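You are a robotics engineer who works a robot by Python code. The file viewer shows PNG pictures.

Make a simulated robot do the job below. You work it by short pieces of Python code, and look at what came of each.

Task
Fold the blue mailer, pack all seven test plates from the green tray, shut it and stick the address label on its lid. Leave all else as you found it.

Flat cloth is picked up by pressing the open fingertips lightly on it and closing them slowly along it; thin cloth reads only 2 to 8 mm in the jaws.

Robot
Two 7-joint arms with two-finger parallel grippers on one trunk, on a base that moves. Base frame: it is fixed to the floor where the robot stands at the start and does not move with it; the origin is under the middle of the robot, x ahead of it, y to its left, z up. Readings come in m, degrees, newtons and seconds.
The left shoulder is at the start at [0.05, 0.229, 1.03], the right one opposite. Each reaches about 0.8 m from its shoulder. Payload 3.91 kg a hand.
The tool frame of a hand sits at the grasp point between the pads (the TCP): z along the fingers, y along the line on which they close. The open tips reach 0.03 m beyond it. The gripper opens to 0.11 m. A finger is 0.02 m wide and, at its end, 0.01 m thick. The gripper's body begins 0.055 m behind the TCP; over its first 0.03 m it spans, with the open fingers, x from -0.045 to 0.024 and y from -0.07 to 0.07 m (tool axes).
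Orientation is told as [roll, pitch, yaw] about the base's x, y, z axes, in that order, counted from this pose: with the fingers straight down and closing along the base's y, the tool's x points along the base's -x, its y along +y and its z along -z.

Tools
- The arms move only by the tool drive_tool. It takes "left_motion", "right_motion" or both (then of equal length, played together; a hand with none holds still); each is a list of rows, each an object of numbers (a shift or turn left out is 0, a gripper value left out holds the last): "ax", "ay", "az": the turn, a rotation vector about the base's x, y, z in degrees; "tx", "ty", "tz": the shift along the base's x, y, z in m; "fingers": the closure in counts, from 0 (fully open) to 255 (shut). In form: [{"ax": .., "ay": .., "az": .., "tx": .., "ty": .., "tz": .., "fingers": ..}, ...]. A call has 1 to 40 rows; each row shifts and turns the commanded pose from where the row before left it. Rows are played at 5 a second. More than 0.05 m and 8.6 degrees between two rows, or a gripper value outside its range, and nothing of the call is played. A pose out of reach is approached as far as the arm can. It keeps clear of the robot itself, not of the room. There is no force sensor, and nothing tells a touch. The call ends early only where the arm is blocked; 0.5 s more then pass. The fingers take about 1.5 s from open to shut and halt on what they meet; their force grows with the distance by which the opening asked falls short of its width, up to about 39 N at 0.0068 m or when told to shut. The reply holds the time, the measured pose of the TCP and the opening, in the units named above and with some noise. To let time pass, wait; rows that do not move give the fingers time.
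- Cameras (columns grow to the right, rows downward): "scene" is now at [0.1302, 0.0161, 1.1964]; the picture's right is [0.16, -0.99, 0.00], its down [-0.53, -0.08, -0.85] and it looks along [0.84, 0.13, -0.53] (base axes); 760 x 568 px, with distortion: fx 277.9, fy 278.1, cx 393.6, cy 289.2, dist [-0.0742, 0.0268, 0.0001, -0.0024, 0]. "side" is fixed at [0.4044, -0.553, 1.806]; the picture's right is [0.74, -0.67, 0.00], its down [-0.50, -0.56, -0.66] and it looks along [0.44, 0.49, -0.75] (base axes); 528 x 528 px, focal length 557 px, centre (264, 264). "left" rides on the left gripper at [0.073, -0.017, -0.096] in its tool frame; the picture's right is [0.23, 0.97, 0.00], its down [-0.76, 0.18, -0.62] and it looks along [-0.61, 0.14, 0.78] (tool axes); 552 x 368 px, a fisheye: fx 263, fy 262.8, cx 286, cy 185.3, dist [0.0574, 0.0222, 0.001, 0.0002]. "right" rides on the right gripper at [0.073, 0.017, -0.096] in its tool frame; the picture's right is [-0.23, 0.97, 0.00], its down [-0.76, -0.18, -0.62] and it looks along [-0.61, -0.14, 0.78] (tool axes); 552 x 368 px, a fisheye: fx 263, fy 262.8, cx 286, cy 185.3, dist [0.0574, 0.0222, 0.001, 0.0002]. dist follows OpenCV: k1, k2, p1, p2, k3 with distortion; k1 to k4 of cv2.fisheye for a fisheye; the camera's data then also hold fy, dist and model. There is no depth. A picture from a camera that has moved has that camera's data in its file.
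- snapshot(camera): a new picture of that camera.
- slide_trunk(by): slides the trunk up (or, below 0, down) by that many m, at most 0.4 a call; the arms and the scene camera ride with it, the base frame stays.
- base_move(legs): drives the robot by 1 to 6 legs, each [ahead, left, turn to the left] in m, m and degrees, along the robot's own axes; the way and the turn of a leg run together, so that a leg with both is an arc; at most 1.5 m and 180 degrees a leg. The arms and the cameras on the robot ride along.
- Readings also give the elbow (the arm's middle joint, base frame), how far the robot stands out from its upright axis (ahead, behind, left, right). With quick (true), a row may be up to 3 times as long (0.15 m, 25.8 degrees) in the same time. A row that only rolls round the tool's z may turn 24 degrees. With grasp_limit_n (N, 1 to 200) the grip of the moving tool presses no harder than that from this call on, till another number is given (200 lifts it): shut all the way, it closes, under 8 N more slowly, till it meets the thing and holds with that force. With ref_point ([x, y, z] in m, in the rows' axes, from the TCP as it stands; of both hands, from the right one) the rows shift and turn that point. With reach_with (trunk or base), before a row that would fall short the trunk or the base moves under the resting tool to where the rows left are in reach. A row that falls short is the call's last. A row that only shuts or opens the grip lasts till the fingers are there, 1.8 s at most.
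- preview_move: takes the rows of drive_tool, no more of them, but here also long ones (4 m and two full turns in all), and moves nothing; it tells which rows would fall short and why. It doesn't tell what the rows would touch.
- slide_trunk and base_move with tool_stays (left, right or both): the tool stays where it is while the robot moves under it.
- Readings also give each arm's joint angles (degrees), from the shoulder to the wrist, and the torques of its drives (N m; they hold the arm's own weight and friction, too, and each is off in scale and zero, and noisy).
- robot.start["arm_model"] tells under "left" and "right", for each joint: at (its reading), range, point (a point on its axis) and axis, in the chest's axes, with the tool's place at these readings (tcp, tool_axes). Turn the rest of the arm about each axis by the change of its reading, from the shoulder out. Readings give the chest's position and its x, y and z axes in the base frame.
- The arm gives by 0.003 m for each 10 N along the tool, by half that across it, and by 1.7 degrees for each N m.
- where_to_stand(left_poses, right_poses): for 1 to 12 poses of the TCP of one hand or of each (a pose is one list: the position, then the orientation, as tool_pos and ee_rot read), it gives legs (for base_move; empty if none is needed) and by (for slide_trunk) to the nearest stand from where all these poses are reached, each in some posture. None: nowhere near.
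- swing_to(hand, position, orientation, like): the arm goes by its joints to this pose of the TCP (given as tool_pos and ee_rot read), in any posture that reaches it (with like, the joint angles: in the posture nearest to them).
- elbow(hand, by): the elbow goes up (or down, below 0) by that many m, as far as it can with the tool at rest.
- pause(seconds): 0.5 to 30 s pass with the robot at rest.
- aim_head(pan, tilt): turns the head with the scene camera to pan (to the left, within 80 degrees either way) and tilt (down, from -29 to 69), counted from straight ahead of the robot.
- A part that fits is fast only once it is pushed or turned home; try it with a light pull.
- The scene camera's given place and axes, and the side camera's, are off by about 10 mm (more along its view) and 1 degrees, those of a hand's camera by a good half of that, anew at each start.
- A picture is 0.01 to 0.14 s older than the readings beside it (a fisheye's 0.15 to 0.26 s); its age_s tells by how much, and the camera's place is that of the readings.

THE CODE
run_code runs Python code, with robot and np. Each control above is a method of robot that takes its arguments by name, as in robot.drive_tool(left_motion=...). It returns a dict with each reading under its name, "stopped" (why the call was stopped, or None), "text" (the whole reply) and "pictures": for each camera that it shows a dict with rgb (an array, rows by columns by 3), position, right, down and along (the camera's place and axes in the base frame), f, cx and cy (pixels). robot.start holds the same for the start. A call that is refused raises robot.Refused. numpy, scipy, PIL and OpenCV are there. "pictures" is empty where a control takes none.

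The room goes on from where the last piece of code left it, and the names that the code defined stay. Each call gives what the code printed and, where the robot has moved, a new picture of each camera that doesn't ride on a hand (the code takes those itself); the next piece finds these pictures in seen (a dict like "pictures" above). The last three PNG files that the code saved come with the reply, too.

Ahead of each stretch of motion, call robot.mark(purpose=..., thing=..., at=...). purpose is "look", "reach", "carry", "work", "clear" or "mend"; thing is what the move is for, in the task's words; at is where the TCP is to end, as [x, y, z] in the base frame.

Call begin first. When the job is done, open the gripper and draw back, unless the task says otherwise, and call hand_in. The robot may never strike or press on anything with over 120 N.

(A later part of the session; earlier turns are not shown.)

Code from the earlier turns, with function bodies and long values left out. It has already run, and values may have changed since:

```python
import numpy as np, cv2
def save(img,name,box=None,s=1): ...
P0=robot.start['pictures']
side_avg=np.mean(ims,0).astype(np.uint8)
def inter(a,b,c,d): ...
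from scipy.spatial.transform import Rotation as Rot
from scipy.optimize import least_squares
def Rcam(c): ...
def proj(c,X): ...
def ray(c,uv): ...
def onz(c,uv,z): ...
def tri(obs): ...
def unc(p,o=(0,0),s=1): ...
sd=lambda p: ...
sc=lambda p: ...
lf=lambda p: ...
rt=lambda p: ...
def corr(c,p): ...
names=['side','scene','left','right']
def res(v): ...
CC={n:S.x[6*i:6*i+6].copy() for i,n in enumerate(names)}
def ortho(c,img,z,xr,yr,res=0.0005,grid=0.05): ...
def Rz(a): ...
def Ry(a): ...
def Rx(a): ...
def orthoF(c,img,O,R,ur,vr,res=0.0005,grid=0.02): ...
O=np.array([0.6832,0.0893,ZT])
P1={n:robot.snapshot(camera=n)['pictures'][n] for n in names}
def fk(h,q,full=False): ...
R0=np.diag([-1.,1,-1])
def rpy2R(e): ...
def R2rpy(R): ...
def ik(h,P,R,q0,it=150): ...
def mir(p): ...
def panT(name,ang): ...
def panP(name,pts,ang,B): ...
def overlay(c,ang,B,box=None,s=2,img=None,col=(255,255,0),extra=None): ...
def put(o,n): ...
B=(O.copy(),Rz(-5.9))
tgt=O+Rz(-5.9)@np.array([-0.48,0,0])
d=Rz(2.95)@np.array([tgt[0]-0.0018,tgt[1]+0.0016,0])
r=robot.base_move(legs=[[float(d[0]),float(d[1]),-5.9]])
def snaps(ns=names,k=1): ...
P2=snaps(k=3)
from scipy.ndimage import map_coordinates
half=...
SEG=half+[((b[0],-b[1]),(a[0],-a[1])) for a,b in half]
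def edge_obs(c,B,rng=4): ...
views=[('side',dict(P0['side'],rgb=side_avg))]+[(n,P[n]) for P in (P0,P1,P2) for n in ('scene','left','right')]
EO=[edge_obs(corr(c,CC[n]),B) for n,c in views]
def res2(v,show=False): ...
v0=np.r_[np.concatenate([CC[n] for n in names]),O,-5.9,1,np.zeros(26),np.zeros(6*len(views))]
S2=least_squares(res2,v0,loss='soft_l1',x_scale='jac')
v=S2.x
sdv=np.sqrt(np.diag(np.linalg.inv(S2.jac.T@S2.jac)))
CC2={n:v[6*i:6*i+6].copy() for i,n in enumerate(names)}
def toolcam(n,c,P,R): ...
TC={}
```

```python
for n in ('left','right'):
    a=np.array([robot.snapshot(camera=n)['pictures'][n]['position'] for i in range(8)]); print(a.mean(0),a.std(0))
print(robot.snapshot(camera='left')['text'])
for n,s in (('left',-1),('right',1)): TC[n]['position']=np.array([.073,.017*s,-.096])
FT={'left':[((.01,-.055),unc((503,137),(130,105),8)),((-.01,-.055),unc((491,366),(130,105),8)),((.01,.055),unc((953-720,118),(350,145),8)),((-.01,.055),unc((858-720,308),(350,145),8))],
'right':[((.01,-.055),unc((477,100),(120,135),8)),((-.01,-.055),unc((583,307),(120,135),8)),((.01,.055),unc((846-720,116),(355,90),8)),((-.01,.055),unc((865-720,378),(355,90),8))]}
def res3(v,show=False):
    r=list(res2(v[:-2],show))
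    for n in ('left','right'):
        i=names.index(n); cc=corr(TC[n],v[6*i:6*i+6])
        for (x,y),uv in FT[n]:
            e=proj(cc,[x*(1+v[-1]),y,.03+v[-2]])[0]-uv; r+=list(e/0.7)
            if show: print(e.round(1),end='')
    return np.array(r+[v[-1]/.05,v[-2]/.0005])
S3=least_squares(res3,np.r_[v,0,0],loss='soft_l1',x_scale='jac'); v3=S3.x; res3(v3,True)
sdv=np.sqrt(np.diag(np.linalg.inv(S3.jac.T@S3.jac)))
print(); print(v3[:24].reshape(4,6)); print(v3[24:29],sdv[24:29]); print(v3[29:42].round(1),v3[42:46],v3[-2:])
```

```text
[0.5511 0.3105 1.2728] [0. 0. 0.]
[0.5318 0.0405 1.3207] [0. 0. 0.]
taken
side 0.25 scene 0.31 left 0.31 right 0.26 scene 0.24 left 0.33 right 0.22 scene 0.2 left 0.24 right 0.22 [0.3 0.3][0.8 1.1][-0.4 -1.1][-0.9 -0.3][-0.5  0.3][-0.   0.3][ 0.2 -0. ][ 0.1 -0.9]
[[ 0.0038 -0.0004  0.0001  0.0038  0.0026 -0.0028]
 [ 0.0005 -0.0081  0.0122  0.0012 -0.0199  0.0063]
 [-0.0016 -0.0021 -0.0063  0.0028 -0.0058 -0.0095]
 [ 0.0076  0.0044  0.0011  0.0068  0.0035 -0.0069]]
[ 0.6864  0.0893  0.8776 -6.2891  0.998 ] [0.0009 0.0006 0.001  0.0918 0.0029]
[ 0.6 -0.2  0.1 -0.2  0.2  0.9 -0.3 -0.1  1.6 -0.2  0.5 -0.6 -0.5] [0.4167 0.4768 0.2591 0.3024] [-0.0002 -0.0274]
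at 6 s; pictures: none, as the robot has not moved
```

```python
CC={n:v3[6*i:6*i+6].copy() for i,n in enumerate(names)}
B=(v3[24:27].copy(),Rz(v3[27])); B0=(B[0].copy(),B[1].copy())
def boxp(c,hs,R=np.eye(3)): return (np.array(c,float),np.array(hs,float),R)
def handboxes(h,g):
    s=-1 if h=='left' else 1; bs={}
    for k in (1,-1):
        bs['tip%d'%k]=boxp([0,k*(g/2+.005),.015],[.01,.005,.015]); bs['fing%d'%k]=boxp([0,k*(g/2+.0075),-.0275],[.01,.0075,.0275])
    bs['rail']=boxp([-.0105,0,-.07],[.0345,.07,.015]); bs['house']=boxp([-.005,0,-.1],[.04,.072,.015])
    bs['neck']=boxp([0,0,-.14],[.037,.037,.03]); bs['wrist']=boxp([0,0,-.19],[.045,.045,.045])
    Rc=Rcam(TC[h]).T; bs['cam']=boxp(TC[h]['position']-Rc[:,2]*.012,[.022,.022,.013],Rc)
    bs['brk']=boxp([.06,s*.014,-.135],[.03,.012,.015])
    return bs
def boxedges(b,P,R):
    c,hs,Rb=b; out=[]
    for sg in (1,-1):
        out.append((np.array([[1,1,sg],[1,-1,sg],[-1,-1,sg],[-1,1,sg]])*hs@Rb.T+c)@R.T+P)
        out.append((np.array([[1,sg,1],[1,sg,-1],[-1,sg,-1],[-1,sg,1]])*hs@Rb.T+c)@R.T+P)
    return out
def handedges(h,P,R,g): return [e for b in handboxes(h,g).values() for e in boxedges(b,P,R)]
st=robot.start
ex=sum([handedges(h,np.array(st[h+'_tool_pos']),rpy2R(st[h+'_ee_rot']),.11) for h in ('left','right')],[])
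put(overlay(corr(P0['scene'],CC['scene']),None,None,(100,0,700,330),2.5,extra=ex),'a.png')
ex=sum([handedges(h,np.array(r[h+'_tool_pos']),rpy2R(r[h+'_ee_rot']),.11) for h in ('left','right')],[])
put(overlay(corr(P2['side'],CC['side']),None,None,(0,0,200,300),4,extra=ex),'b.png')
```

```text
at 6 s; pictures: a.png, b.png
```

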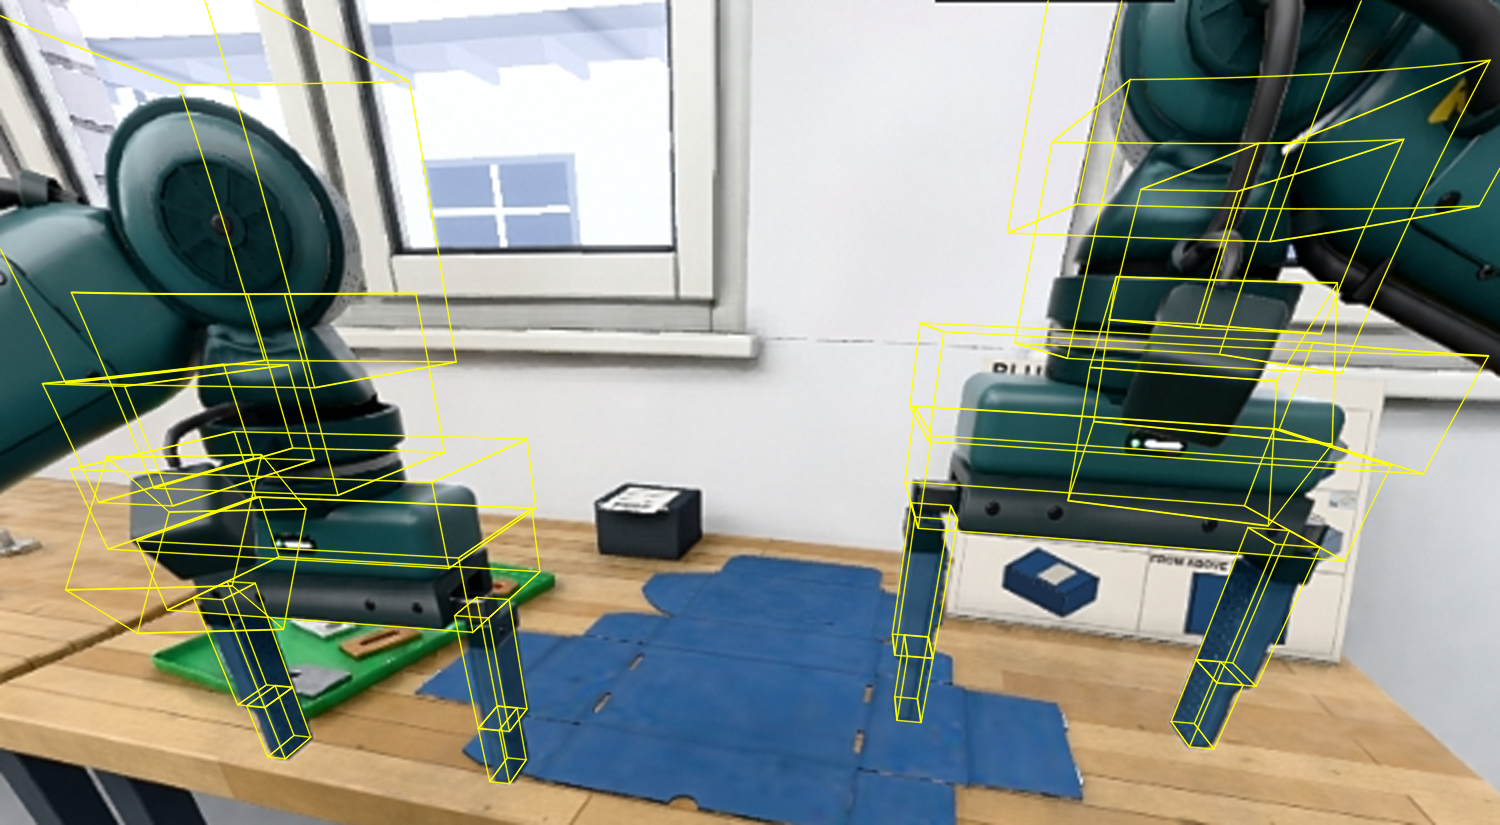

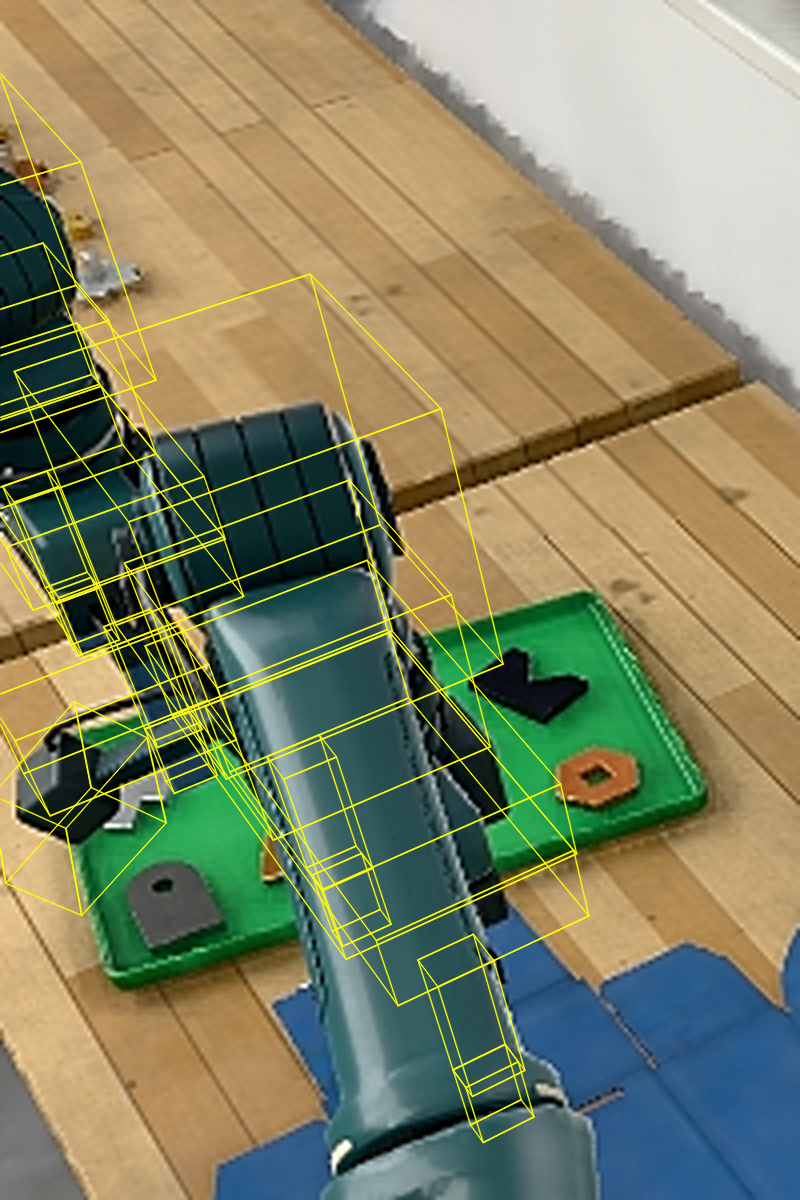

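```python
from scipy.spatial.transform import Slerp
from scipy.interpolate import PchipInterpolator, CubicSpline
def handboxes(h,g):
    s=-1 if h=='left' else 1; bs={}
    for k in (1,-1):
        bs['tip%d'%k]=boxp([0,k*(g/2+.005),.015],[.01,.005,.015]); bs['fing%d'%k]=boxp([0,k*(g/2+.0075),-.034],[.01,.0075,.034])
    bs['rail']=boxp([-.0105,0,-.083],[.0345,.058,.028])
    bs['neck']=boxp([0,0,-.135],[.033,.033,.025]); bs['wrist']=boxp([0,0,-.19],[.042,.042,.042])
    Rc=Rcam(TC[h]).T; bs['cam']=boxp(TC[h]['position']-Rc[:,2]*.014,[.016,.016,.015],Rc)
    bs['brk']=boxp([.058,s*.014,-.125],[.03,.01,.015])
    return bs
HS=('left','right')
CMD={h:[np.array(r[h+'_tool_pos']),rpy2R(r[h+'_ee_rot']),0] for h in HS}
LAST=r
def W(p,Bf=None):
    Bf=Bf or B; return Bf[0]+Bf[1]@np.array(p,float)
def Bl(P,Bf=None):
    Bf=Bf or B; return (np.array(P)-Bf[0])@Bf[1]
def ori(yaw=0,pitch=0,roll=0):
    # spin about the fingers first; pitch>0: fingers point ahead (+u); roll>0: fingers point left (+v)
    return Rx(roll)@Ry(-pitch)@Rz(yaw)@R0
def pose(p,Rb,f=None,ref=(0,0,.03),Bf=None):
    Bf=Bf or B; R=Bf[1]@Rb; return (W(p,Bf)-R@np.array(ref,float),R,f)
def gap2f(g): return float(np.clip(255*(1-g/.11),0,255))
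def f2gap(f): return .11*(1-f/255)
def path(h,keys,v=.035,w=7.,n=None,start=None,ease=True):
    s0=start or CMD[h]; Ps=[s0[0]]; Rs=[s0[1]]; Fs=[s0[2]]
    for k in keys: Ps.append(k[0]); Rs.append(k[1]); Fs.append(Fs[-1] if k[2] is None else k[2])
    Ps=np.array(Ps); Rr=Rot.from_matrix(np.array(Rs))
    d=[max(np.linalg.norm(Ps[i+1]-Ps[i])/v,np.degrees((Rr[i+1]*Rr[i].inv()).magnitude())/w,abs(Fs[i+1]-Fs[i])/36,1e-3) for i in range(len(keys))]
    T=np.r_[0,np.cumsum(d)]; N=n or max(1,int(np.ceil(T[-1]*(1.18 if ease else 1))))
    x=np.arange(1,N+1)/N
    if ease: a=.15; x=np.where(x<a,x*x/(2*a),np.where(x>1-a,1-a-(1-x)**2/(2*a),x-a/2))/(1-a)
    t=np.clip(x*T[-1],0,T[-1]); Pl=Bl(Ps); Pi=PchipInterpolator(T,Pl)(t)@B[1].T+B[0]; Ri=Slerp(T,Rr)(t).as_matrix(); Fi=np.interp(t,T,Fs)
    return [(Pi[i],Ri[i],Fi[i]) for i in range(N)]
def rows_of(h,seq):
    P,R,F=CMD[h]; out=[]
    for p,Rn,f in seq:
        rv=Rot.from_matrix(Rn@R.T).as_rotvec(degrees=True); d=p-P; f=F if f is None else f
        out.append(dict(ax=float(rv[0]),ay=float(rv[1]),az=float(rv[2]),tx=float(d[0]),ty=float(d[1]),tz=float(d[2]),fingers=float(round(f))))
        P,R,F=p,Rn,f
    return out
def pad(L,Rr):
    if L and Rr:
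        n=max(len(L),len(Rr)); L=L+[L[-1]]*(n-len(L)); Rr=Rr+[Rr[-1]]*(n-len(Rr))
    return L,Rr
def prev(left=None,right=None):
    left,right=pad(left,right); kw={}
    n=len(left or right); idx=list(range(n)) if n<=40 else list(np.linspace(0,n-1,40).round().astype(int))
    if left: kw['left_motion']=rows_of('left',[left[i] for i in idx])
    if right: kw['right_motion']=rows_of('right',[right[i] for i in idx])
    t=robot.preview_move(**kw)['text']; print(n,'rows:',t); return t
def meas(h,r=None):
    r=r or LAST; return np.array(r[h+'_tool_pos']),rpy2R(r[h+'_ee_rot'])
def report(r=None):
    r=r or LAST
    for h in HS:
        P,R=meas(h,r); print(h,'tip',(Bl(P+R[:,2]*.03)*1000).round(1),'dev',((P-CMD[h][0])@B[1]*1000).round(1),'rdev',(Rot.from_matrix(R@CMD[h][1].T).as_rotvec(degrees=True)@B[1]).round(1),'gap',r[h+'_finger_gap'],'q',np.round(r[h+'_joint angles']).astype(int).tolist(),'tq',r[h+'_joint torques'])
    print('t',r['time_s'],'chest',r['chest position'],'stopped',r['stopped'])
def go(left=None,right=None,quiet=False,**kw):
    global LAST
    left,right=pad(left,right); n=len(left or right); nc=int(np.ceil(n/40)); cuts=np.linspace(0,n,nc+1).round().astype(int)
    for a,b in zip(cuts[:-1],cuts[1:]):
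        k=dict(kw)
        if left: k['left_motion']=rows_of('left',left[a:b])
        if right: k['right_motion']=rows_of('right',right[a:b])
        LAST=robot.drive_tool(**k)
        for h,s in (('left',left),('right',right)):
            if s: CMD[h]=[s[b-1][0],s[b-1][1],k[h+'_motion'][-1]['fingers']]
        if LAST['stopped']:
            print('STOPPED',LAST['text']); report(); raise RuntimeError('stopped')
    if not quiet: report()
    return LAST
def mark(p,t,seq): robot.mark(purpose=p,thing=t,at=[float(round(x,4)) for x in seq[-1][0]])
def both(kl,kr,**kw):
    n=max(len(path('left',kl,**kw)),len(path('right',kr,**kw))); return path('left',kl,n=n,**kw),path('right',kr,n=n,**kw)
L,Rr=both([pose([.02,.05,.02],ori(),0)],[pose([-.177,-.06,.015],ori(),255)])
prev(L,Rr)
```

```text
11 rows: every row is in reach
at 6 s; pictures: scene, side
```

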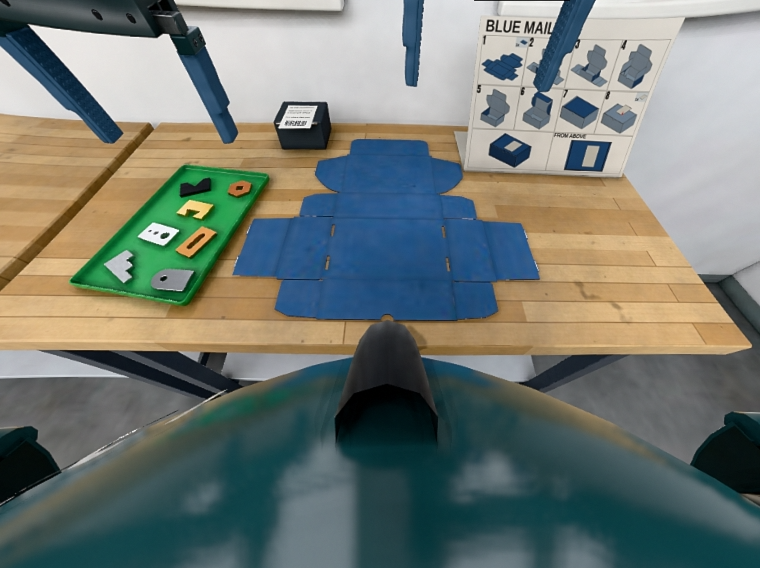

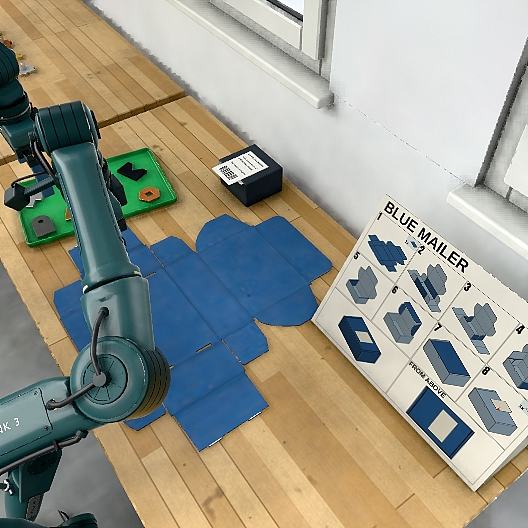

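```python
mark('reach','blue mailer: front wall',Rr)
go(L,Rr)
def cams(ns=names,k=1):
    P=snaps(ns,k); return {n:corr(P[n],CC[n]) for n in P}
C=cams(('left','right'),2)
put(np.vstack([overlay(C['right'],{},B,(60,0,552,260),2.2),overlay(C['left'],{},B,(30,0,522,260),2.2)]),'a.png')
save(C['right']['rgb'],'b.png',(150,80,450,240),4)
```

```text
left tip [20.7 50.1 18.6] dev [ 0.6  0.1 -1.4] rdev [ 0.1 -0.2 -0. ] gap 0.11 q [85, 18, -96, 80, 86, -82, 62] tq [15.52, 0.34, 6.19, 0.25, 0.03, 0.02, -0.03]
right tip [-178.9  -59.8   15.9] dev [-1.9  0.1  0.9] rdev [0.2 0.  0.2] gap 0.0001 q [89, 27, -104, 126, -99, 78, -80] tq [11.97, -0.04, 6.18, -0.36, 0.03, -0.13, -0.02]
t 8.7 chest [0.2046, 0.138, 1.1838] stopped None
at 9 s; pictures: scene, side, a.png, b.png
```

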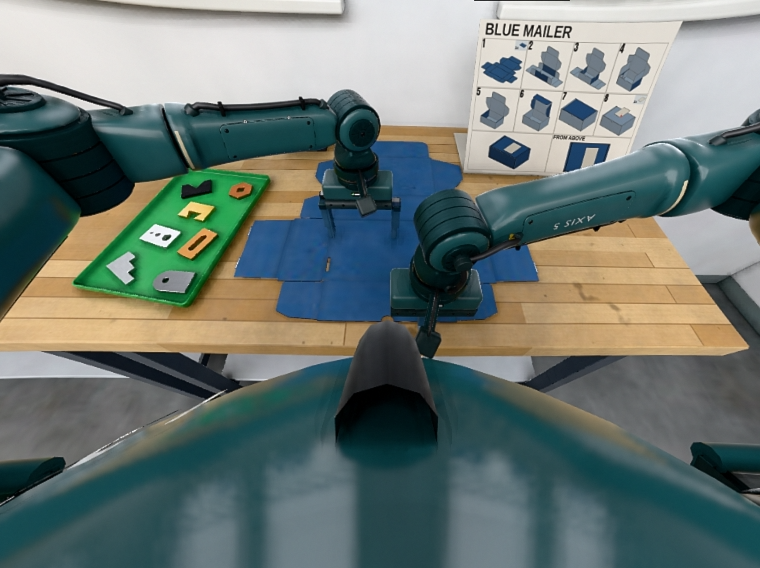

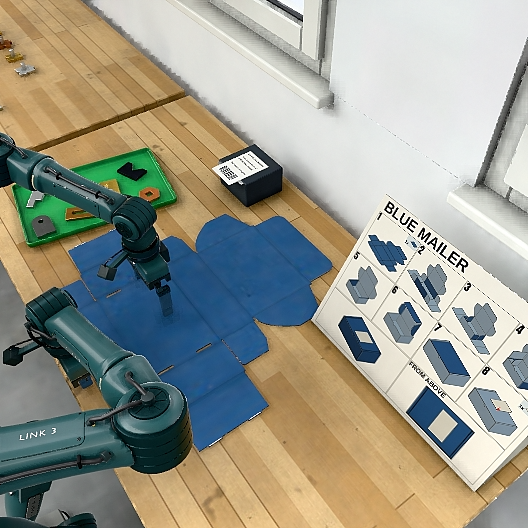

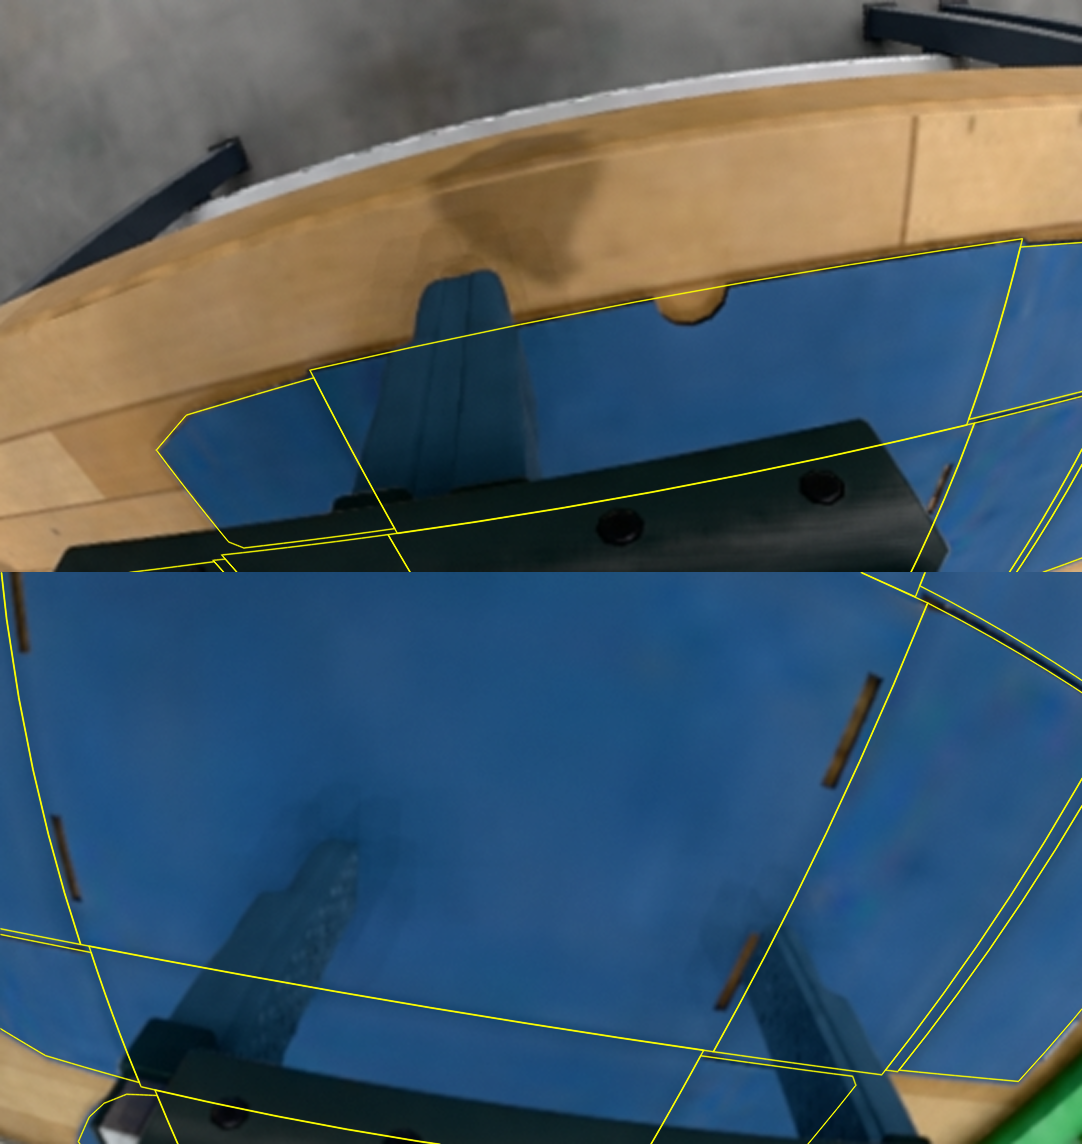

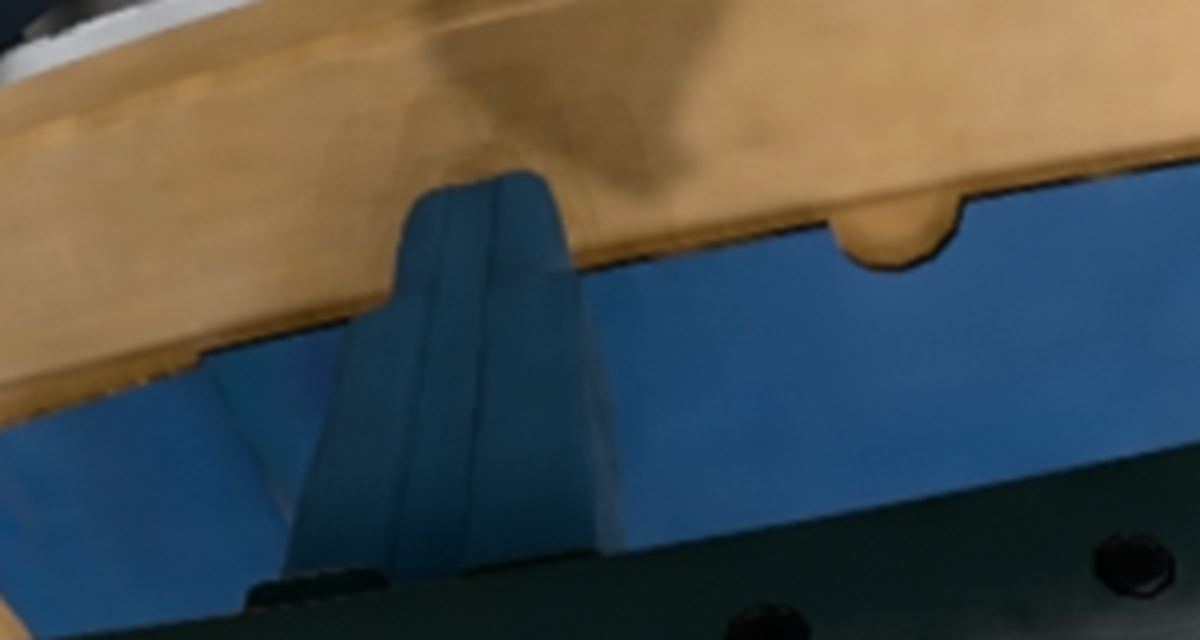

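```python
L=path('left',[pose([.02,.05,-.003],ori())],n=5); Rr=path('right',[pose([-.174,-.06,-.004],ori())],n=5)
mark('reach','blue mailer: front wall',Rr)
go(L,Rr)
def rest(t=.5):
    global LAST
    LAST=robot.pause(seconds=t); report()
rest()
```

```text
left tip [20.6 49.8  5.1] dev [ 0.4 -0.2  8.1] rdev [-0.  -0.5 -0. ] gap 0.1101 q [84, 17, -96, 79, 85, -81, 62] tq [8.43, -1.58, 2.39, -0.18, 0.01, 0.49, -0.06]
right tip [-176.2  -59.2    2.8] dev [-2.2  0.7  6.8] rdev [ 0.1 -0.1  0.2] gap 0.0001 q [88, 27, -106, 124, -101, 77, -81] tq [7.27, -0.93, 2.47, -1.71, -0.49, -0.76, -0.06]
t 9.9 chest [0.2039, 0.1398, 1.1845] stopped None
left tip [20.7 49.9  5.1] dev [ 0.5 -0.1  8.1] rdev [-0.  -0.4 -0. ] gap 0.1101 q [84, 17, -96, 79, 85, -81, 62] tq [9.05, -1.08, 2.23, 0.15, 0.15, 0.42, -0.02]
right tip [-176.2  -59.3    2.8] dev [-2.2  0.7  6.8] rdev [0.  0.  0.2] gap 0.0001 q [88, 27, -106, 124, -101, 77, -81] tq [8.56, -0.75, 2.81, -1.06, -0.32, -0.64, -0.05]
t 10.4 chest [0.2036, 0.1387, 1.1856] stopped None
at 10 s; pictures: scene, side
```

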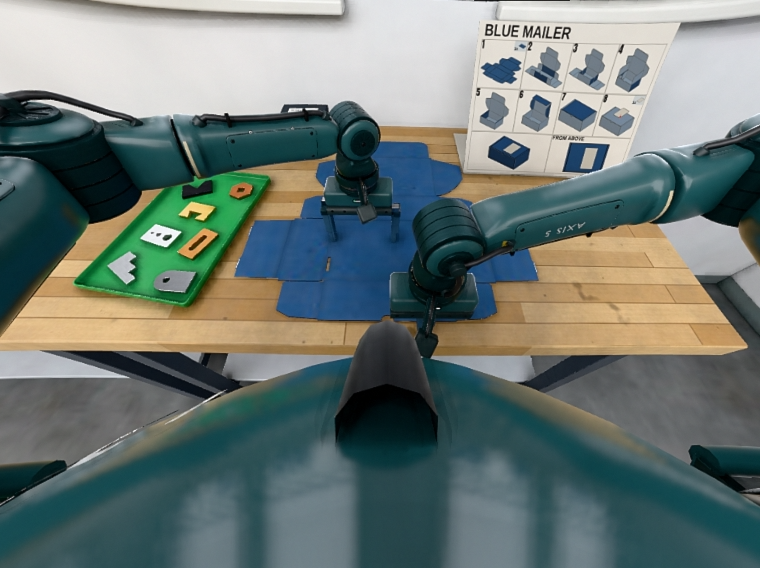

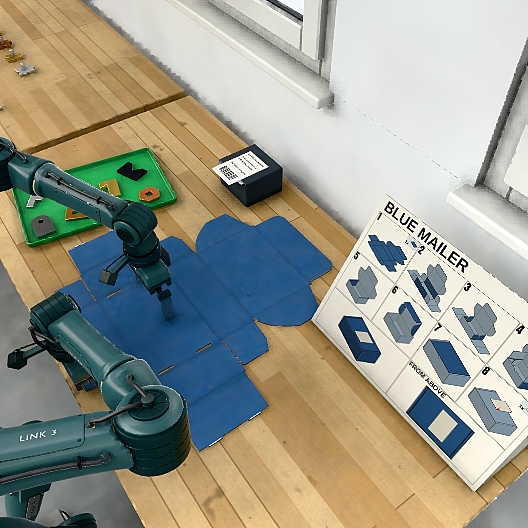

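```python
P3=snaps(k=3)
views.append(('right',P3['right'])); views.append(('left',P3['left']))
SEGa=SEG
EO.append(edge_obs(corr(P3['right'],CC['right']),B,6)); EO.append(edge_obs(corr(P3['left'],CC['left']),B,6)); print([len(e) for e in EO])
def res4(v,show=False): return np.r_[res3(v,show),(v[26]-.8818)/.0007]
S4=least_squares(res4,np.r_[v3[:-2],np.zeros(12),v3[-2:]],loss='soft_l1',x_scale='jac'); v4=S4.x; res4(v4,True)
print(); print(v4[:24].reshape(4,6)); print(v4[24:29]); print(v4[29:42].round(1),v4[42:46],v4[-2:]); print(v4[55:-2].reshape(-1,6)[:,:3]*1000)
c=corr(P3['right'],v4[18:24]); P,R=meas('right')
put(overlay(c,{},(v4[24:27],Rz(v4[27])),(150,70,450,230),4,extra=[e for k,b in handboxes('right',0).items() if 'tip' in k for e in boxedges(b,P,R)]),'a.png')
```

```text
[165, 144, 59, 67, 165, 87, 87, 165, 96, 79, 33, 22]
side 0.25 scene 0.31 left 0.32 right 0.26 scene 0.24 left 0.34 right 0.23 scene 0.21 left 0.26 right 0.24 right 0.62 left 0.27 [0.4 0.6][1.  1.2][-0.5 -0.9][-0.9 -0.2][-0.4  0.3][0.1 0.2][ 0.  -0.3][ 0.  -1.3]
[[ 0.0017 -0.0005  0.0018  0.004   0.0024 -0.0033]
 [ 0.0006 -0.0088  0.0113  0.0017 -0.02    0.0059]
 [-0.0013 -0.002  -0.0068  0.0028 -0.004  -0.0094]
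 [ 0.0077  0.0051  0.0008  0.0042  0.0043 -0.0079]]
[ 0.6846  0.0889  0.8799 -6.3243  0.9952]
[ 0.7 -0.3  0.1 -0.1  0.2  1.2 -0.2  0.   1.9 -0.2  0.4 -0.4 -0.7] [0.2911 0.4042 0.1705 0.1352] [-0.0006 -0.031 ]
[[ 0.0055 -0.0018  0.0057]
 [ 0.0374  0.061  -0.1106]
 [-0.1584  0.2522 -0.0587]
 [ 0.0005  0.2274  0.0581]
 [ 0.0008 -0.2664 -0.0203]
 [ 0.379   0.3442 -0.3272]
 [ 0.1934  0.0623 -0.0657]
 [-0.0363  0.1537  0.1572]
 [-0.4312 -1.1483 -0.6459]
 [-0.0397 -0.0537 -0.2144]
 [ 0.0364  0.135   1.4908]
 [ 0.1756 -0.4292  0.2566]]
at 10 s; pictures: a.png
```

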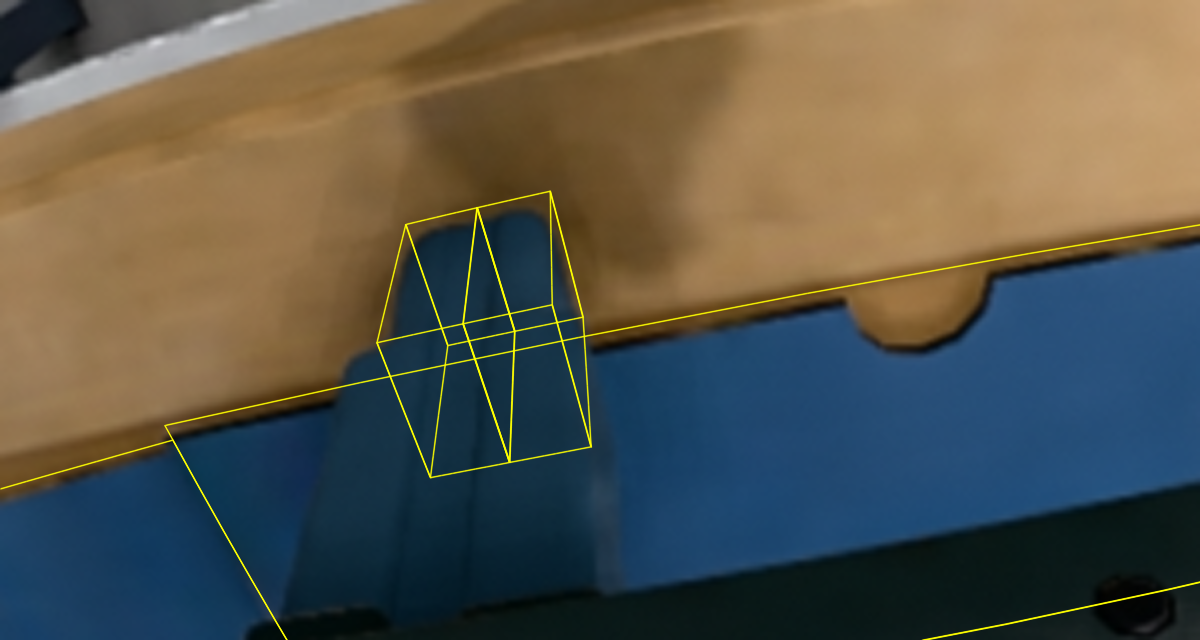

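```python
for n in HS:
    for Pp,rr in ((P0,robot.start),(P2,r),(P3,LAST)):
        t=toolcam(n,Pp[n],*meas(n,rr)); print(n,t['position'],t['along'],t['right'])
def handcam(n,pic,P,R):
    c=dict(pic); c['position']=P+R@TC[n]['position']
    for k in ('right','down','along'): c[k]=R@TC[n][k]
    return c
r1={'left_tool_pos':[0.3979,0.2213,1.1763],'left_ee_rot':[0,0,0],'right_tool_pos':[0.4082,-0.081,1.2258],'right_ee_rot':[0,-.1,-.1]}
for j,rr in ((2,robot.start),(3,robot.start),(5,r1),(6,r1),(8,r),(9,r),(10,LAST),(11,LAST)):
    n,c=views[j]; views[j]=(n,handcam(n,c,*meas(n,rr)))
S4=least_squares(res4,v4,loss='soft_l1',x_scale='jac'); v4=S4.x; res4(v4,True)
print(); print(v4[:24].reshape(4,6)); print(v4[24:29]); print(v4[29:42].round(1),v4[42:46],v4[-2:]); print((v4[55:-2].reshape(-1,6)[:,:3]*1000).round(1).tolist())
c=corr(views[10][1],v4[18:24]); P,R=meas('right')
put(overlay(c,{},(v4[24:27],Rz(v4[27])),(150,70,450,230),4,extra=[e for k,b in handboxes('right',0).items() if 'tip' in k for e in boxedges(b,P,R)]),'a.png')
```

```text
left [ 0.0717 -0.0171 -0.0952] [-0.6063  0.1427  0.7823] [ 0.228   0.9736 -0.001 ]
left [ 0.0721 -0.0164 -0.0966] [-0.6072  0.1437  0.7815] [ 0.2278  0.9737 -0.002 ]
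left [ 0.0728 -0.0169 -0.0956] [-0.6073  0.1414  0.7818] [ 0.226   0.9741 -0.0006]
right [ 0.0718  0.0174 -0.0958] [-0.6067 -0.1427  0.7821] [-0.2279  0.9737  0.001 ]
right [ 0.0742  0.0155 -0.0966] [-0.6062 -0.1428  0.7825] [-0.2284  0.9736  0.0007]
right [ 0.072   0.0159 -0.096 ] [-0.607  -0.1391  0.7824] [-0.2259  0.9742 -0.002 ]
side 0.26 scene 0.3 left 0.32 right 0.26 scene 0.24 left 0.33 right 0.23 scene 0.21 left 0.26 right 0.23 right 0.56 left 0.3 [0.2 0.5][0.8 1.2][-0.3 -0.7][-0.7  0. ][-0.3  0.1][ 0.1 -0. ][-0.  -0.2][-0.  -1.3]
[[ 0.0023 -0.0002  0.001   0.0039  0.0031 -0.0031]
 [ 0.0008 -0.0083  0.0107  0.0018 -0.0197  0.0062]
 [-0.0012 -0.0017 -0.0064  0.0005 -0.0039 -0.0087]
 [ 0.0079  0.0053  0.0006  0.0036  0.005  -0.0065]]
[ 0.6842  0.0891  0.8796 -6.2973  0.9959]
[ 0.7 -0.3  0.3 -0.2  0.3  1.2 -0.2  0.1  1.8 -0.2  0.3 -0.5 -0.7] [0.3153 0.4155 0.136  0.159 ] [-0.0006 -0.0332]
[[0.0, -0.0, 0.0], [0.0, 0.0, -0.2], [-0.3, 0.2, 0.1], [0.2, 0.7, 0.1], [0.0, -0.2, -0.0], [0.6, 0.0, -0.4], [0.1, 0.1, 0.1], [-0.0, 0.1, 0.2], [-0.0, -0.2, -0.9], [-0.9, -0.2, -1.4], [0.3, 0.3, 1.4], [-0.0, -0.9, 0.2]]
at 10 s; pictures: a.png
```

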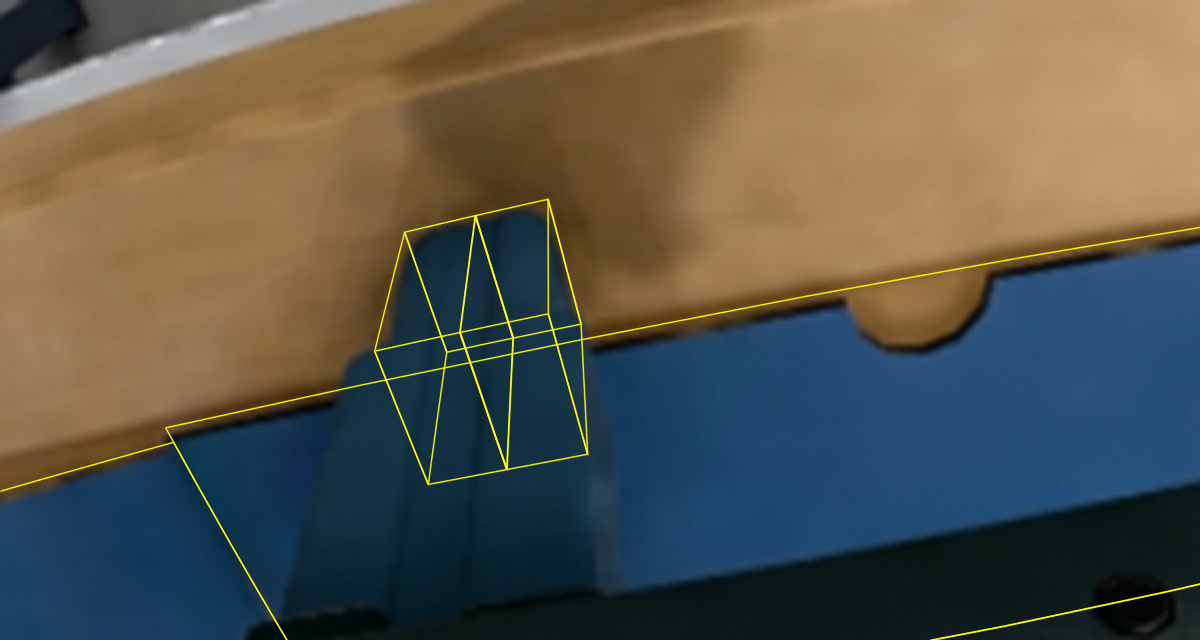

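```python
def corr(c,p):
    c=dict(c); R=Rcam(c); R2=Rot.from_rotvec(p[3:6]).as_matrix()@R
    c['position']=c['position']+R.T@p[:3]; c['right'],c['down'],c['along']=R2
    if len(p)>6:
        c['fy']=c.get('fy',c['f'])*(1+p[6]); c['f']=c['f']*(1+p[6]); c['cx']=c['cx']+p[7]; c['cy']=c['cy']+p[8]
    return c
nv=len(views)
def res5(v,show=False):
    cp=v[:36].reshape(4,9); Bv=(v[36:39],Rz(v[39])); sc_=v[40]; eo=v[41:54]; pb=v[54:58]; tz,tw=v[58:60]; vp=v[60:].reshape(nv,6); r=[]
    for j,((n,c),E) in enumerate(zip(views,EO)):
        i=names.index(n); cc=corr(corr(c,cp[i]),vp[j])
        p=np.array([e[0]*sc_+e[1]*eo[e[4]%13] for e in E]); uv=proj(cc,panP('base',p,{},Bv))
        rr=np.sum((uv-np.array([e[2] for e in E]))*np.array([e[3] for e in E]),1)+pb[i]
        if show: print(n,np.round(rr.std(),2),end=' ')
        r+=list(rr/0.6)+list(vp[j,:3]/0.0006)+list(vp[j,3:]/0.0012)
    for i in range(4):
        s=1 if i<2 else .55
        r+=list(cp[i,:3]/(0.007*s))+list(cp[i,3:6]/(np.radians(.7)*s))+[cp[i,6]/.005,cp[i,7]/1.5,cp[i,8]/1.5]
    r+=list(eo/0.8)+list(pb/0.5)
    for n in HS:
        cc=corr(TC[n],cp[names.index(n)])
        for (x,y),uv in FT[n]:
            e=proj(cc,[x*(1+tw),y,.03+tz])[0]-uv; r+=list(e/0.7)
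            if show: print(e.round(1),end='')
    return np.array(r+[tw/.05,tz/.0005,(v[38]-.8816)/.0005])
v0=np.r_[np.c_[v4[:24].reshape(4,6),np.zeros((4,3))].ravel(),v4[24:42],v4[42:46],0,0,np.zeros(6*nv)]
S5=least_squares(res5,v0,loss='soft_l1',x_scale='jac'); v5=S5.x; res5(v5,True); print('\ncost',S4.cost,S5.cost)
print(v5[:36].reshape(4,9)); print(v5[36:41],v5[41:54].round(1),v5[54:60]); print((v5[60:].reshape(-1,6)[:,:3]*1000).round(1).tolist())
c=corr(views[10][1],v5[27:36]); Bn=(v5[36:39],Rz(v5[39]))
for p in [(200,431),(600,346),(830,299),(1100,254)]: print(Bl(onz(c,unc(p,(150,70),4),.8804),Bn))
P,R=meas('right'); print('tip',Bl(P+R[:,2]*.03,Bn),'seen near edge of tip',Bl(onz(c,unc((485,218),(150,70),4),.8804),Bn))
```

```text
side 0.24 scene 0.3 left 0.31 right 0.26 scene 0.23 left 0.32 right 0.23 scene 0.2 left 0.24 right 0.22 right 0.55 left 0.29 [0.2 0.1][0.7 0.9][-0.1 -0.6][-0.7  0.1][-0.2  0.1][ 0.1 -0.1][-0.  0.][-0.1 -1.1]
cost 143.12651335081446 127.36915273902854
[[ 0.0026  0.0005 -0.0009  0.0026  0.0057 -0.0029  0.0005 -0.9116  0.1334]
 [ 0.0002 -0.0089  0.0113  0.0027 -0.0175  0.0072 -0.0048 -0.6478  0.0075]
 [-0.0022 -0.0017 -0.0042  0.0023 -0.0069 -0.0075 -0.0122 -0.75    0.3732]
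 [ 0.0078  0.0052  0.0011  0.0026  0.0058 -0.0055 -0.0043 -0.3603 -0.4265]]
[ 0.6834  0.0898  0.8809 -6.2518  0.9955] [ 0.6 -0.4  0.2 -0.4  0.6  0.8 -0.2 -0.1  1.6 -0.1  0.4 -0.6 -0.7] [ 0.4947  0.5446  0.4446  0.3203 -0.0007 -0.0348]
[[0.0, 0.0, -0.0], [-0.1, -0.1, -0.2], [-0.5, 0.2, 0.1], [0.5, 0.7, 0.1], [0.1, -0.2, 0.0], [0.4, -0.0, -0.2], [0.2, 0.1, 0.1], [-0.1, 0.3, 0.2], [0.0, -0.0, -0.6], [-0.7, -0.2, -1.9], [0.3, 0.4, 1.0], [-0.1, -0.6, -0.2]]
[-0.1587 -0.1117 -0.0005]
[-0.159  -0.0474 -0.0005]
[-0.1595 -0.0135 -0.0005]
[-0.159   0.028  -0.0005]
tip [-0.1733 -0.0593 -0.0005] seen near edge of tip [-0.1826 -0.0582 -0.0005]
at 10 s; pictures: none, as the robot has not moved
```

```python
CC={n:v5[9*i:9*i+9].copy() for i,n in enumerate(names)}
Bold=B; B=(np.array([.6834,.0898,.8815]),Rz(-6.25)); B0=(B[0].copy(),B[1].copy()); ZT=.8804
CMD['right'][0]=CMD['right'][0]+B[1]@np.array([-.002,.0003,.0007]); CMD['left'][0]=CMD['left'][0]+B[1]@np.array([.0005,0,-.001])
def cams(ns=names,k=1):
    robot.snapshot(camera=ns[0]); P=snaps(ns,k)
    return {n:corr(handcam(n,P[n],*meas(n)) if n in HS else P[n],CC[n]) for n in P}
def arcF(a,rad,off=0): 
    a=np.radians(a); return np.array([-.0795-rad*np.cos(a)+off*np.sin(a),0,rad*np.sin(a)+off*np.cos(a)])
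vv=np.array([0,-.0593,0]); ref=(-.01,0,.03)
seq=[pose([-.161,-.0593,-.002],ori(),ref=ref),pose([-.158,-.0593,-.0018],ori(),ref=ref),pose([-.156,-.0593,-.0018],ori(),ref=ref)]
seq+=[pose(arcF(a,.0765,-.0011)+vv,ori(),ref=ref) for a in (0,3,7,12,18,24,28)]
mark('work','blue mailer: front wall',seq)
go(right=seq)
C=cams(('right','scene'))
put(np.hstack([overlay(C['right'],{'F':28},B,(60,0,552,260),1.6),overlay(C['scene'],None,B,(260,200,520,408),2)]),'a.png')
```

```text
left tip [24.4 49.4  1.3] dev [ 0.6 -0.4  9.2] rdev [ 0.  -0.4  0.1] gap 0.1101 q [84, 17, -96, 79, 85, -81, 62] tq [8.72, -0.77, 1.98, 0.24, 0.13, 0.22, -0.13]
right tip [-157.   -60.4   34.7] dev [ 0.6 -1.1 -0.2] rdev [0.1 0.  0.1] gap 0.0001 q [92, 28, -101, 123, -95, 80, -84] tq [11.96, 0.87, 6.26, -0.57, 0.02, -0.06, -0.02]
t 12.9 chest [0.2049, 0.1379, 1.1849] stopped None
at 13 s; pictures: scene, side, a.png
```

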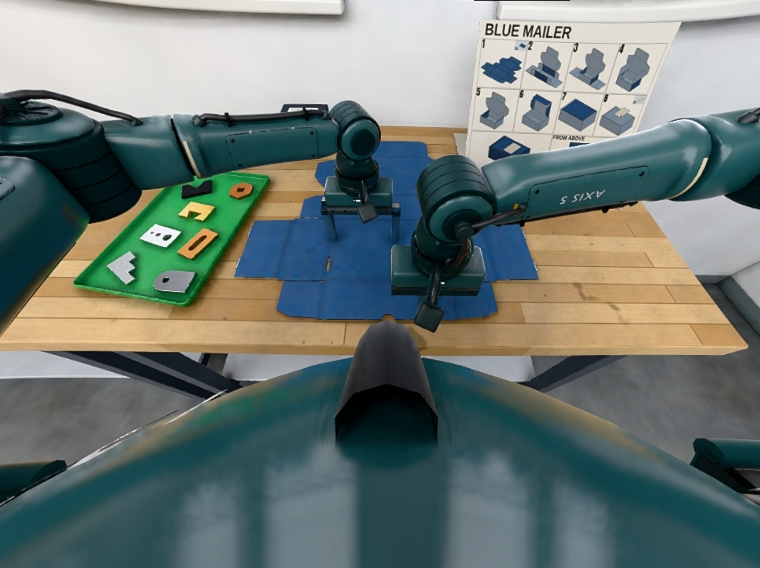

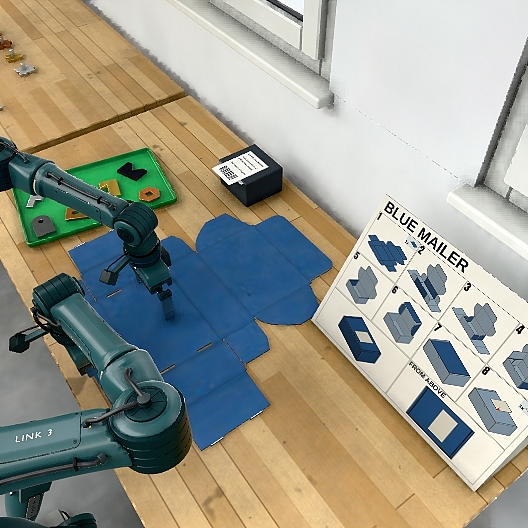

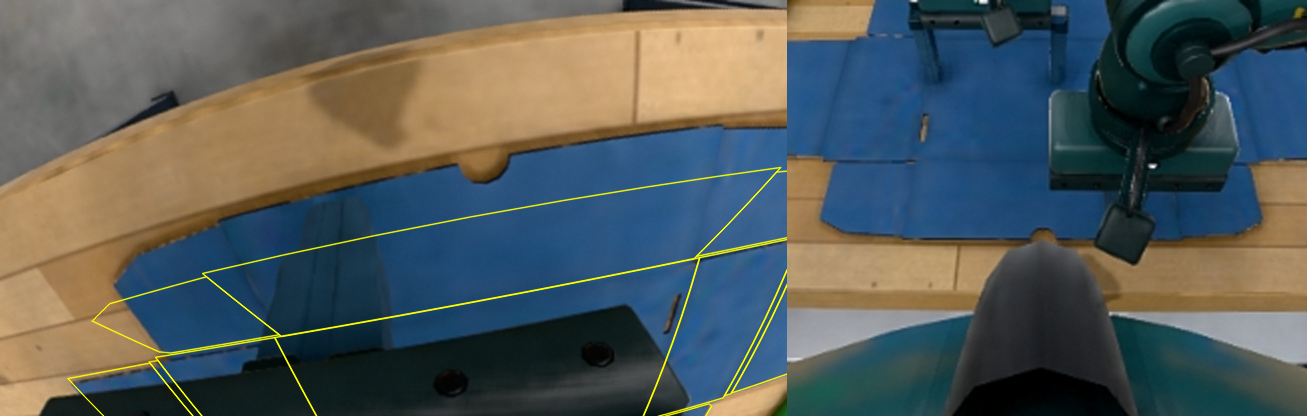

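```python
def fitflat(Cs,B,rng=5,it=2):
    for k in range(it):
        E=[(c,edge_obs(c,B,rng)) for c in Cs]; E=[(c,e) for c,e in E if len(e)>3]
        def f(x):
            Bv=(np.array([x[0],x[1],B[0][2]]),Rz(x[2])); r=[]
            for c,e in E:
                p=np.array([a[0]*v5[40]+a[1]*v5[41+a[4]%13] for a in e]); uv=proj(c,panP('base',p,{},Bv))
                r+=list(np.sum((uv-np.array([a[2] for a in e]))*np.array([a[3] for a in e]),1)+.45)
            return np.array(r)
        s=least_squares(f,[*B[0][:2],np.degrees(np.arctan2(B[1][1,0],B[1][0,0]))],loss='soft_l1',f_scale=.5,x_scale=[.001,.001,.2])
        B=(np.array([s.x[0],s.x[1],B[0][2]]),Rz(s.x[2]))
    print('fit',s.x,(Bl(B[0],B0)*1000).round(1),'n',len(s.fun),'rms',s.fun.std().round(2)); return B
C=cams(k=3)
for n in names: fitflat([C[n]],B)
print('before'); 
for n in ('side','scene'): fitflat([corr(P3[n],CC[n])],B)
Bn=fitflat([C['side']],B)
put(overlay(C['right'],None,B,(100,50,460,230),4),'a.png')
for p in [(230,0)]: pass
```

```text
fit [ 0.6849  0.0888 -5.8499] [ 1.6 -0.8  0. ] n 109 rms 0.59
fit [ 0.6835  0.0898 -5.882 ] [ 0.1 -0.   0. ] n 103 rms 0.45
fit [ 0.685   0.0903 -6.0455] [1.6 0.7 0. ] n 21 rms 0.4
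fit [ 0.6851  0.0876 -5.8999] [ 2. -2.  0.] n 25 rms 0.21
before
fit [ 0.6833  0.0893 -6.2689] [-0.  -0.5  0. ] n 114 rms 0.56
fit [ 0.6824  0.0901 -6.326 ] [-1.   0.2  0. ] n 109 rms 0.32
fit [ 0.6849  0.0888 -5.8499] [ 1.6 -0.8  0. ] n 109 rms 0.59
at 13 s; pictures: a.png
```

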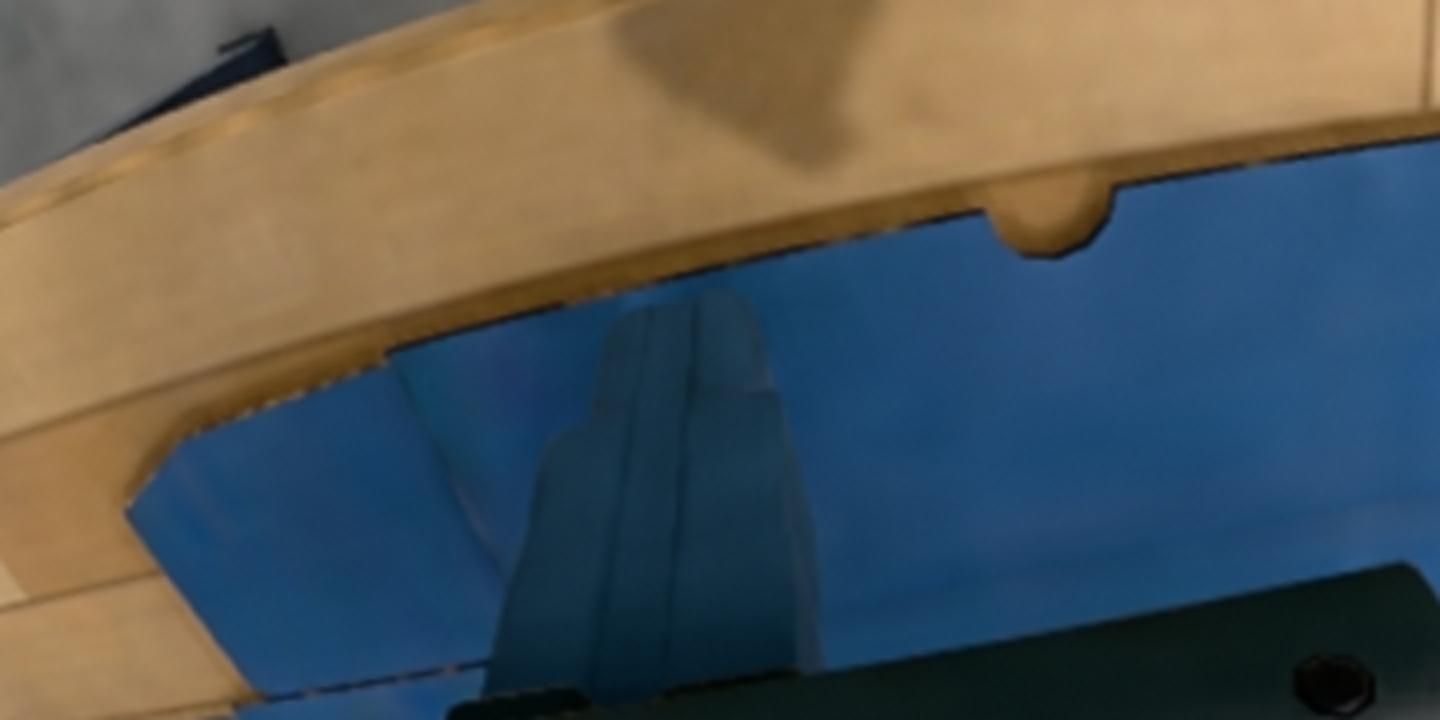

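```python
B=(np.array([.6848,.0890,.8815]),Rz(-5.87))
vv=np.array([0,-.028,0])
seq=path('right',[pose([-.166,-.035,.012],ori(),ref=ref),pose([-.1635,-.028,-.0025],ori(),ref=ref)],v=.015)
mark('mend','blue mailer: front wall',seq)
L=path('left',[(CMD['left'][0]+[0,0,-.005],CMD['left'][1],None)],n=len(seq))
seq+=[pose([-.160,-.028,-.0025],ori(),ref=ref),pose([-.157,-.028,-.0022],ori(),ref=ref)]
go(L,seq)
C=cams(('right',)); a=overlay(C['right'],{},B,(100,50,460,230),2)
seq=[pose(arcF(a_,.0795-d,-.0015)+vv,ori(),ref=ref) for a_,d in ((1.5,.0035),(5,.0045),(10,.0055),(15,.0062))]
mark('work','blue mailer: front wall',seq)
go(right=seq)
p=robot.snapshot(camera='right')['pictures']['right']; C={'right':corr(handcam('right',p,*meas('right')),CC['right'])}
put(np.hstack([a,overlay(C['right'],{'F':15},B,(100,50,460,230),2)]),'a.png')
```

```text
left tip [23.2 49.9  1.3] dev [ 0.5 -0.4 14.2] rdev [-0.  -0.5  0.2] gap 0.1101 q [84, 17, -96, 79, 85, -81, 62] tq [5.5, -0.67, 0.0, 0.0, 0.1, 0.28, -0.15]
right tip [-168.8  -28.6   -1. ] dev [-1.6 -0.7  1.2] rdev [ 0.2  0.2 -0.1] gap 0.0001 q [87, 21, -104, 119, -100, 78, -80] tq [12.74, 0.55, 5.87, -2.28, -0.97, 0.04, -0.03]
t 14.5 chest [0.2042, 0.1392, 1.1844] stopped None
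left tip [23.3 49.8  1.3] dev [ 0.7 -0.5 14.2] rdev [-0.  -0.4  0.3] gap 0.1101 q [84, 17, -96, 79, 85, -81, 62] tq [5.6, -0.74, -0.12, 0.0, 0.06, 0.25, -0.18]
right tip [-161.1  -28.5   16.4] dev [-0.4 -0.6 -1.1] rdev [ 0.2 -0.1 -0.2] gap 0.0001 q [89, 21, -102, 119, -97, 79, -82] tq [13.08, 0.31, 5.89, 0.12, -0.05, -0.02, 0.06]
t 15.8 chest [0.2046, 0.1391, 1.1844] stopped None
at 16 s; pictures: scene, side, a.png
```

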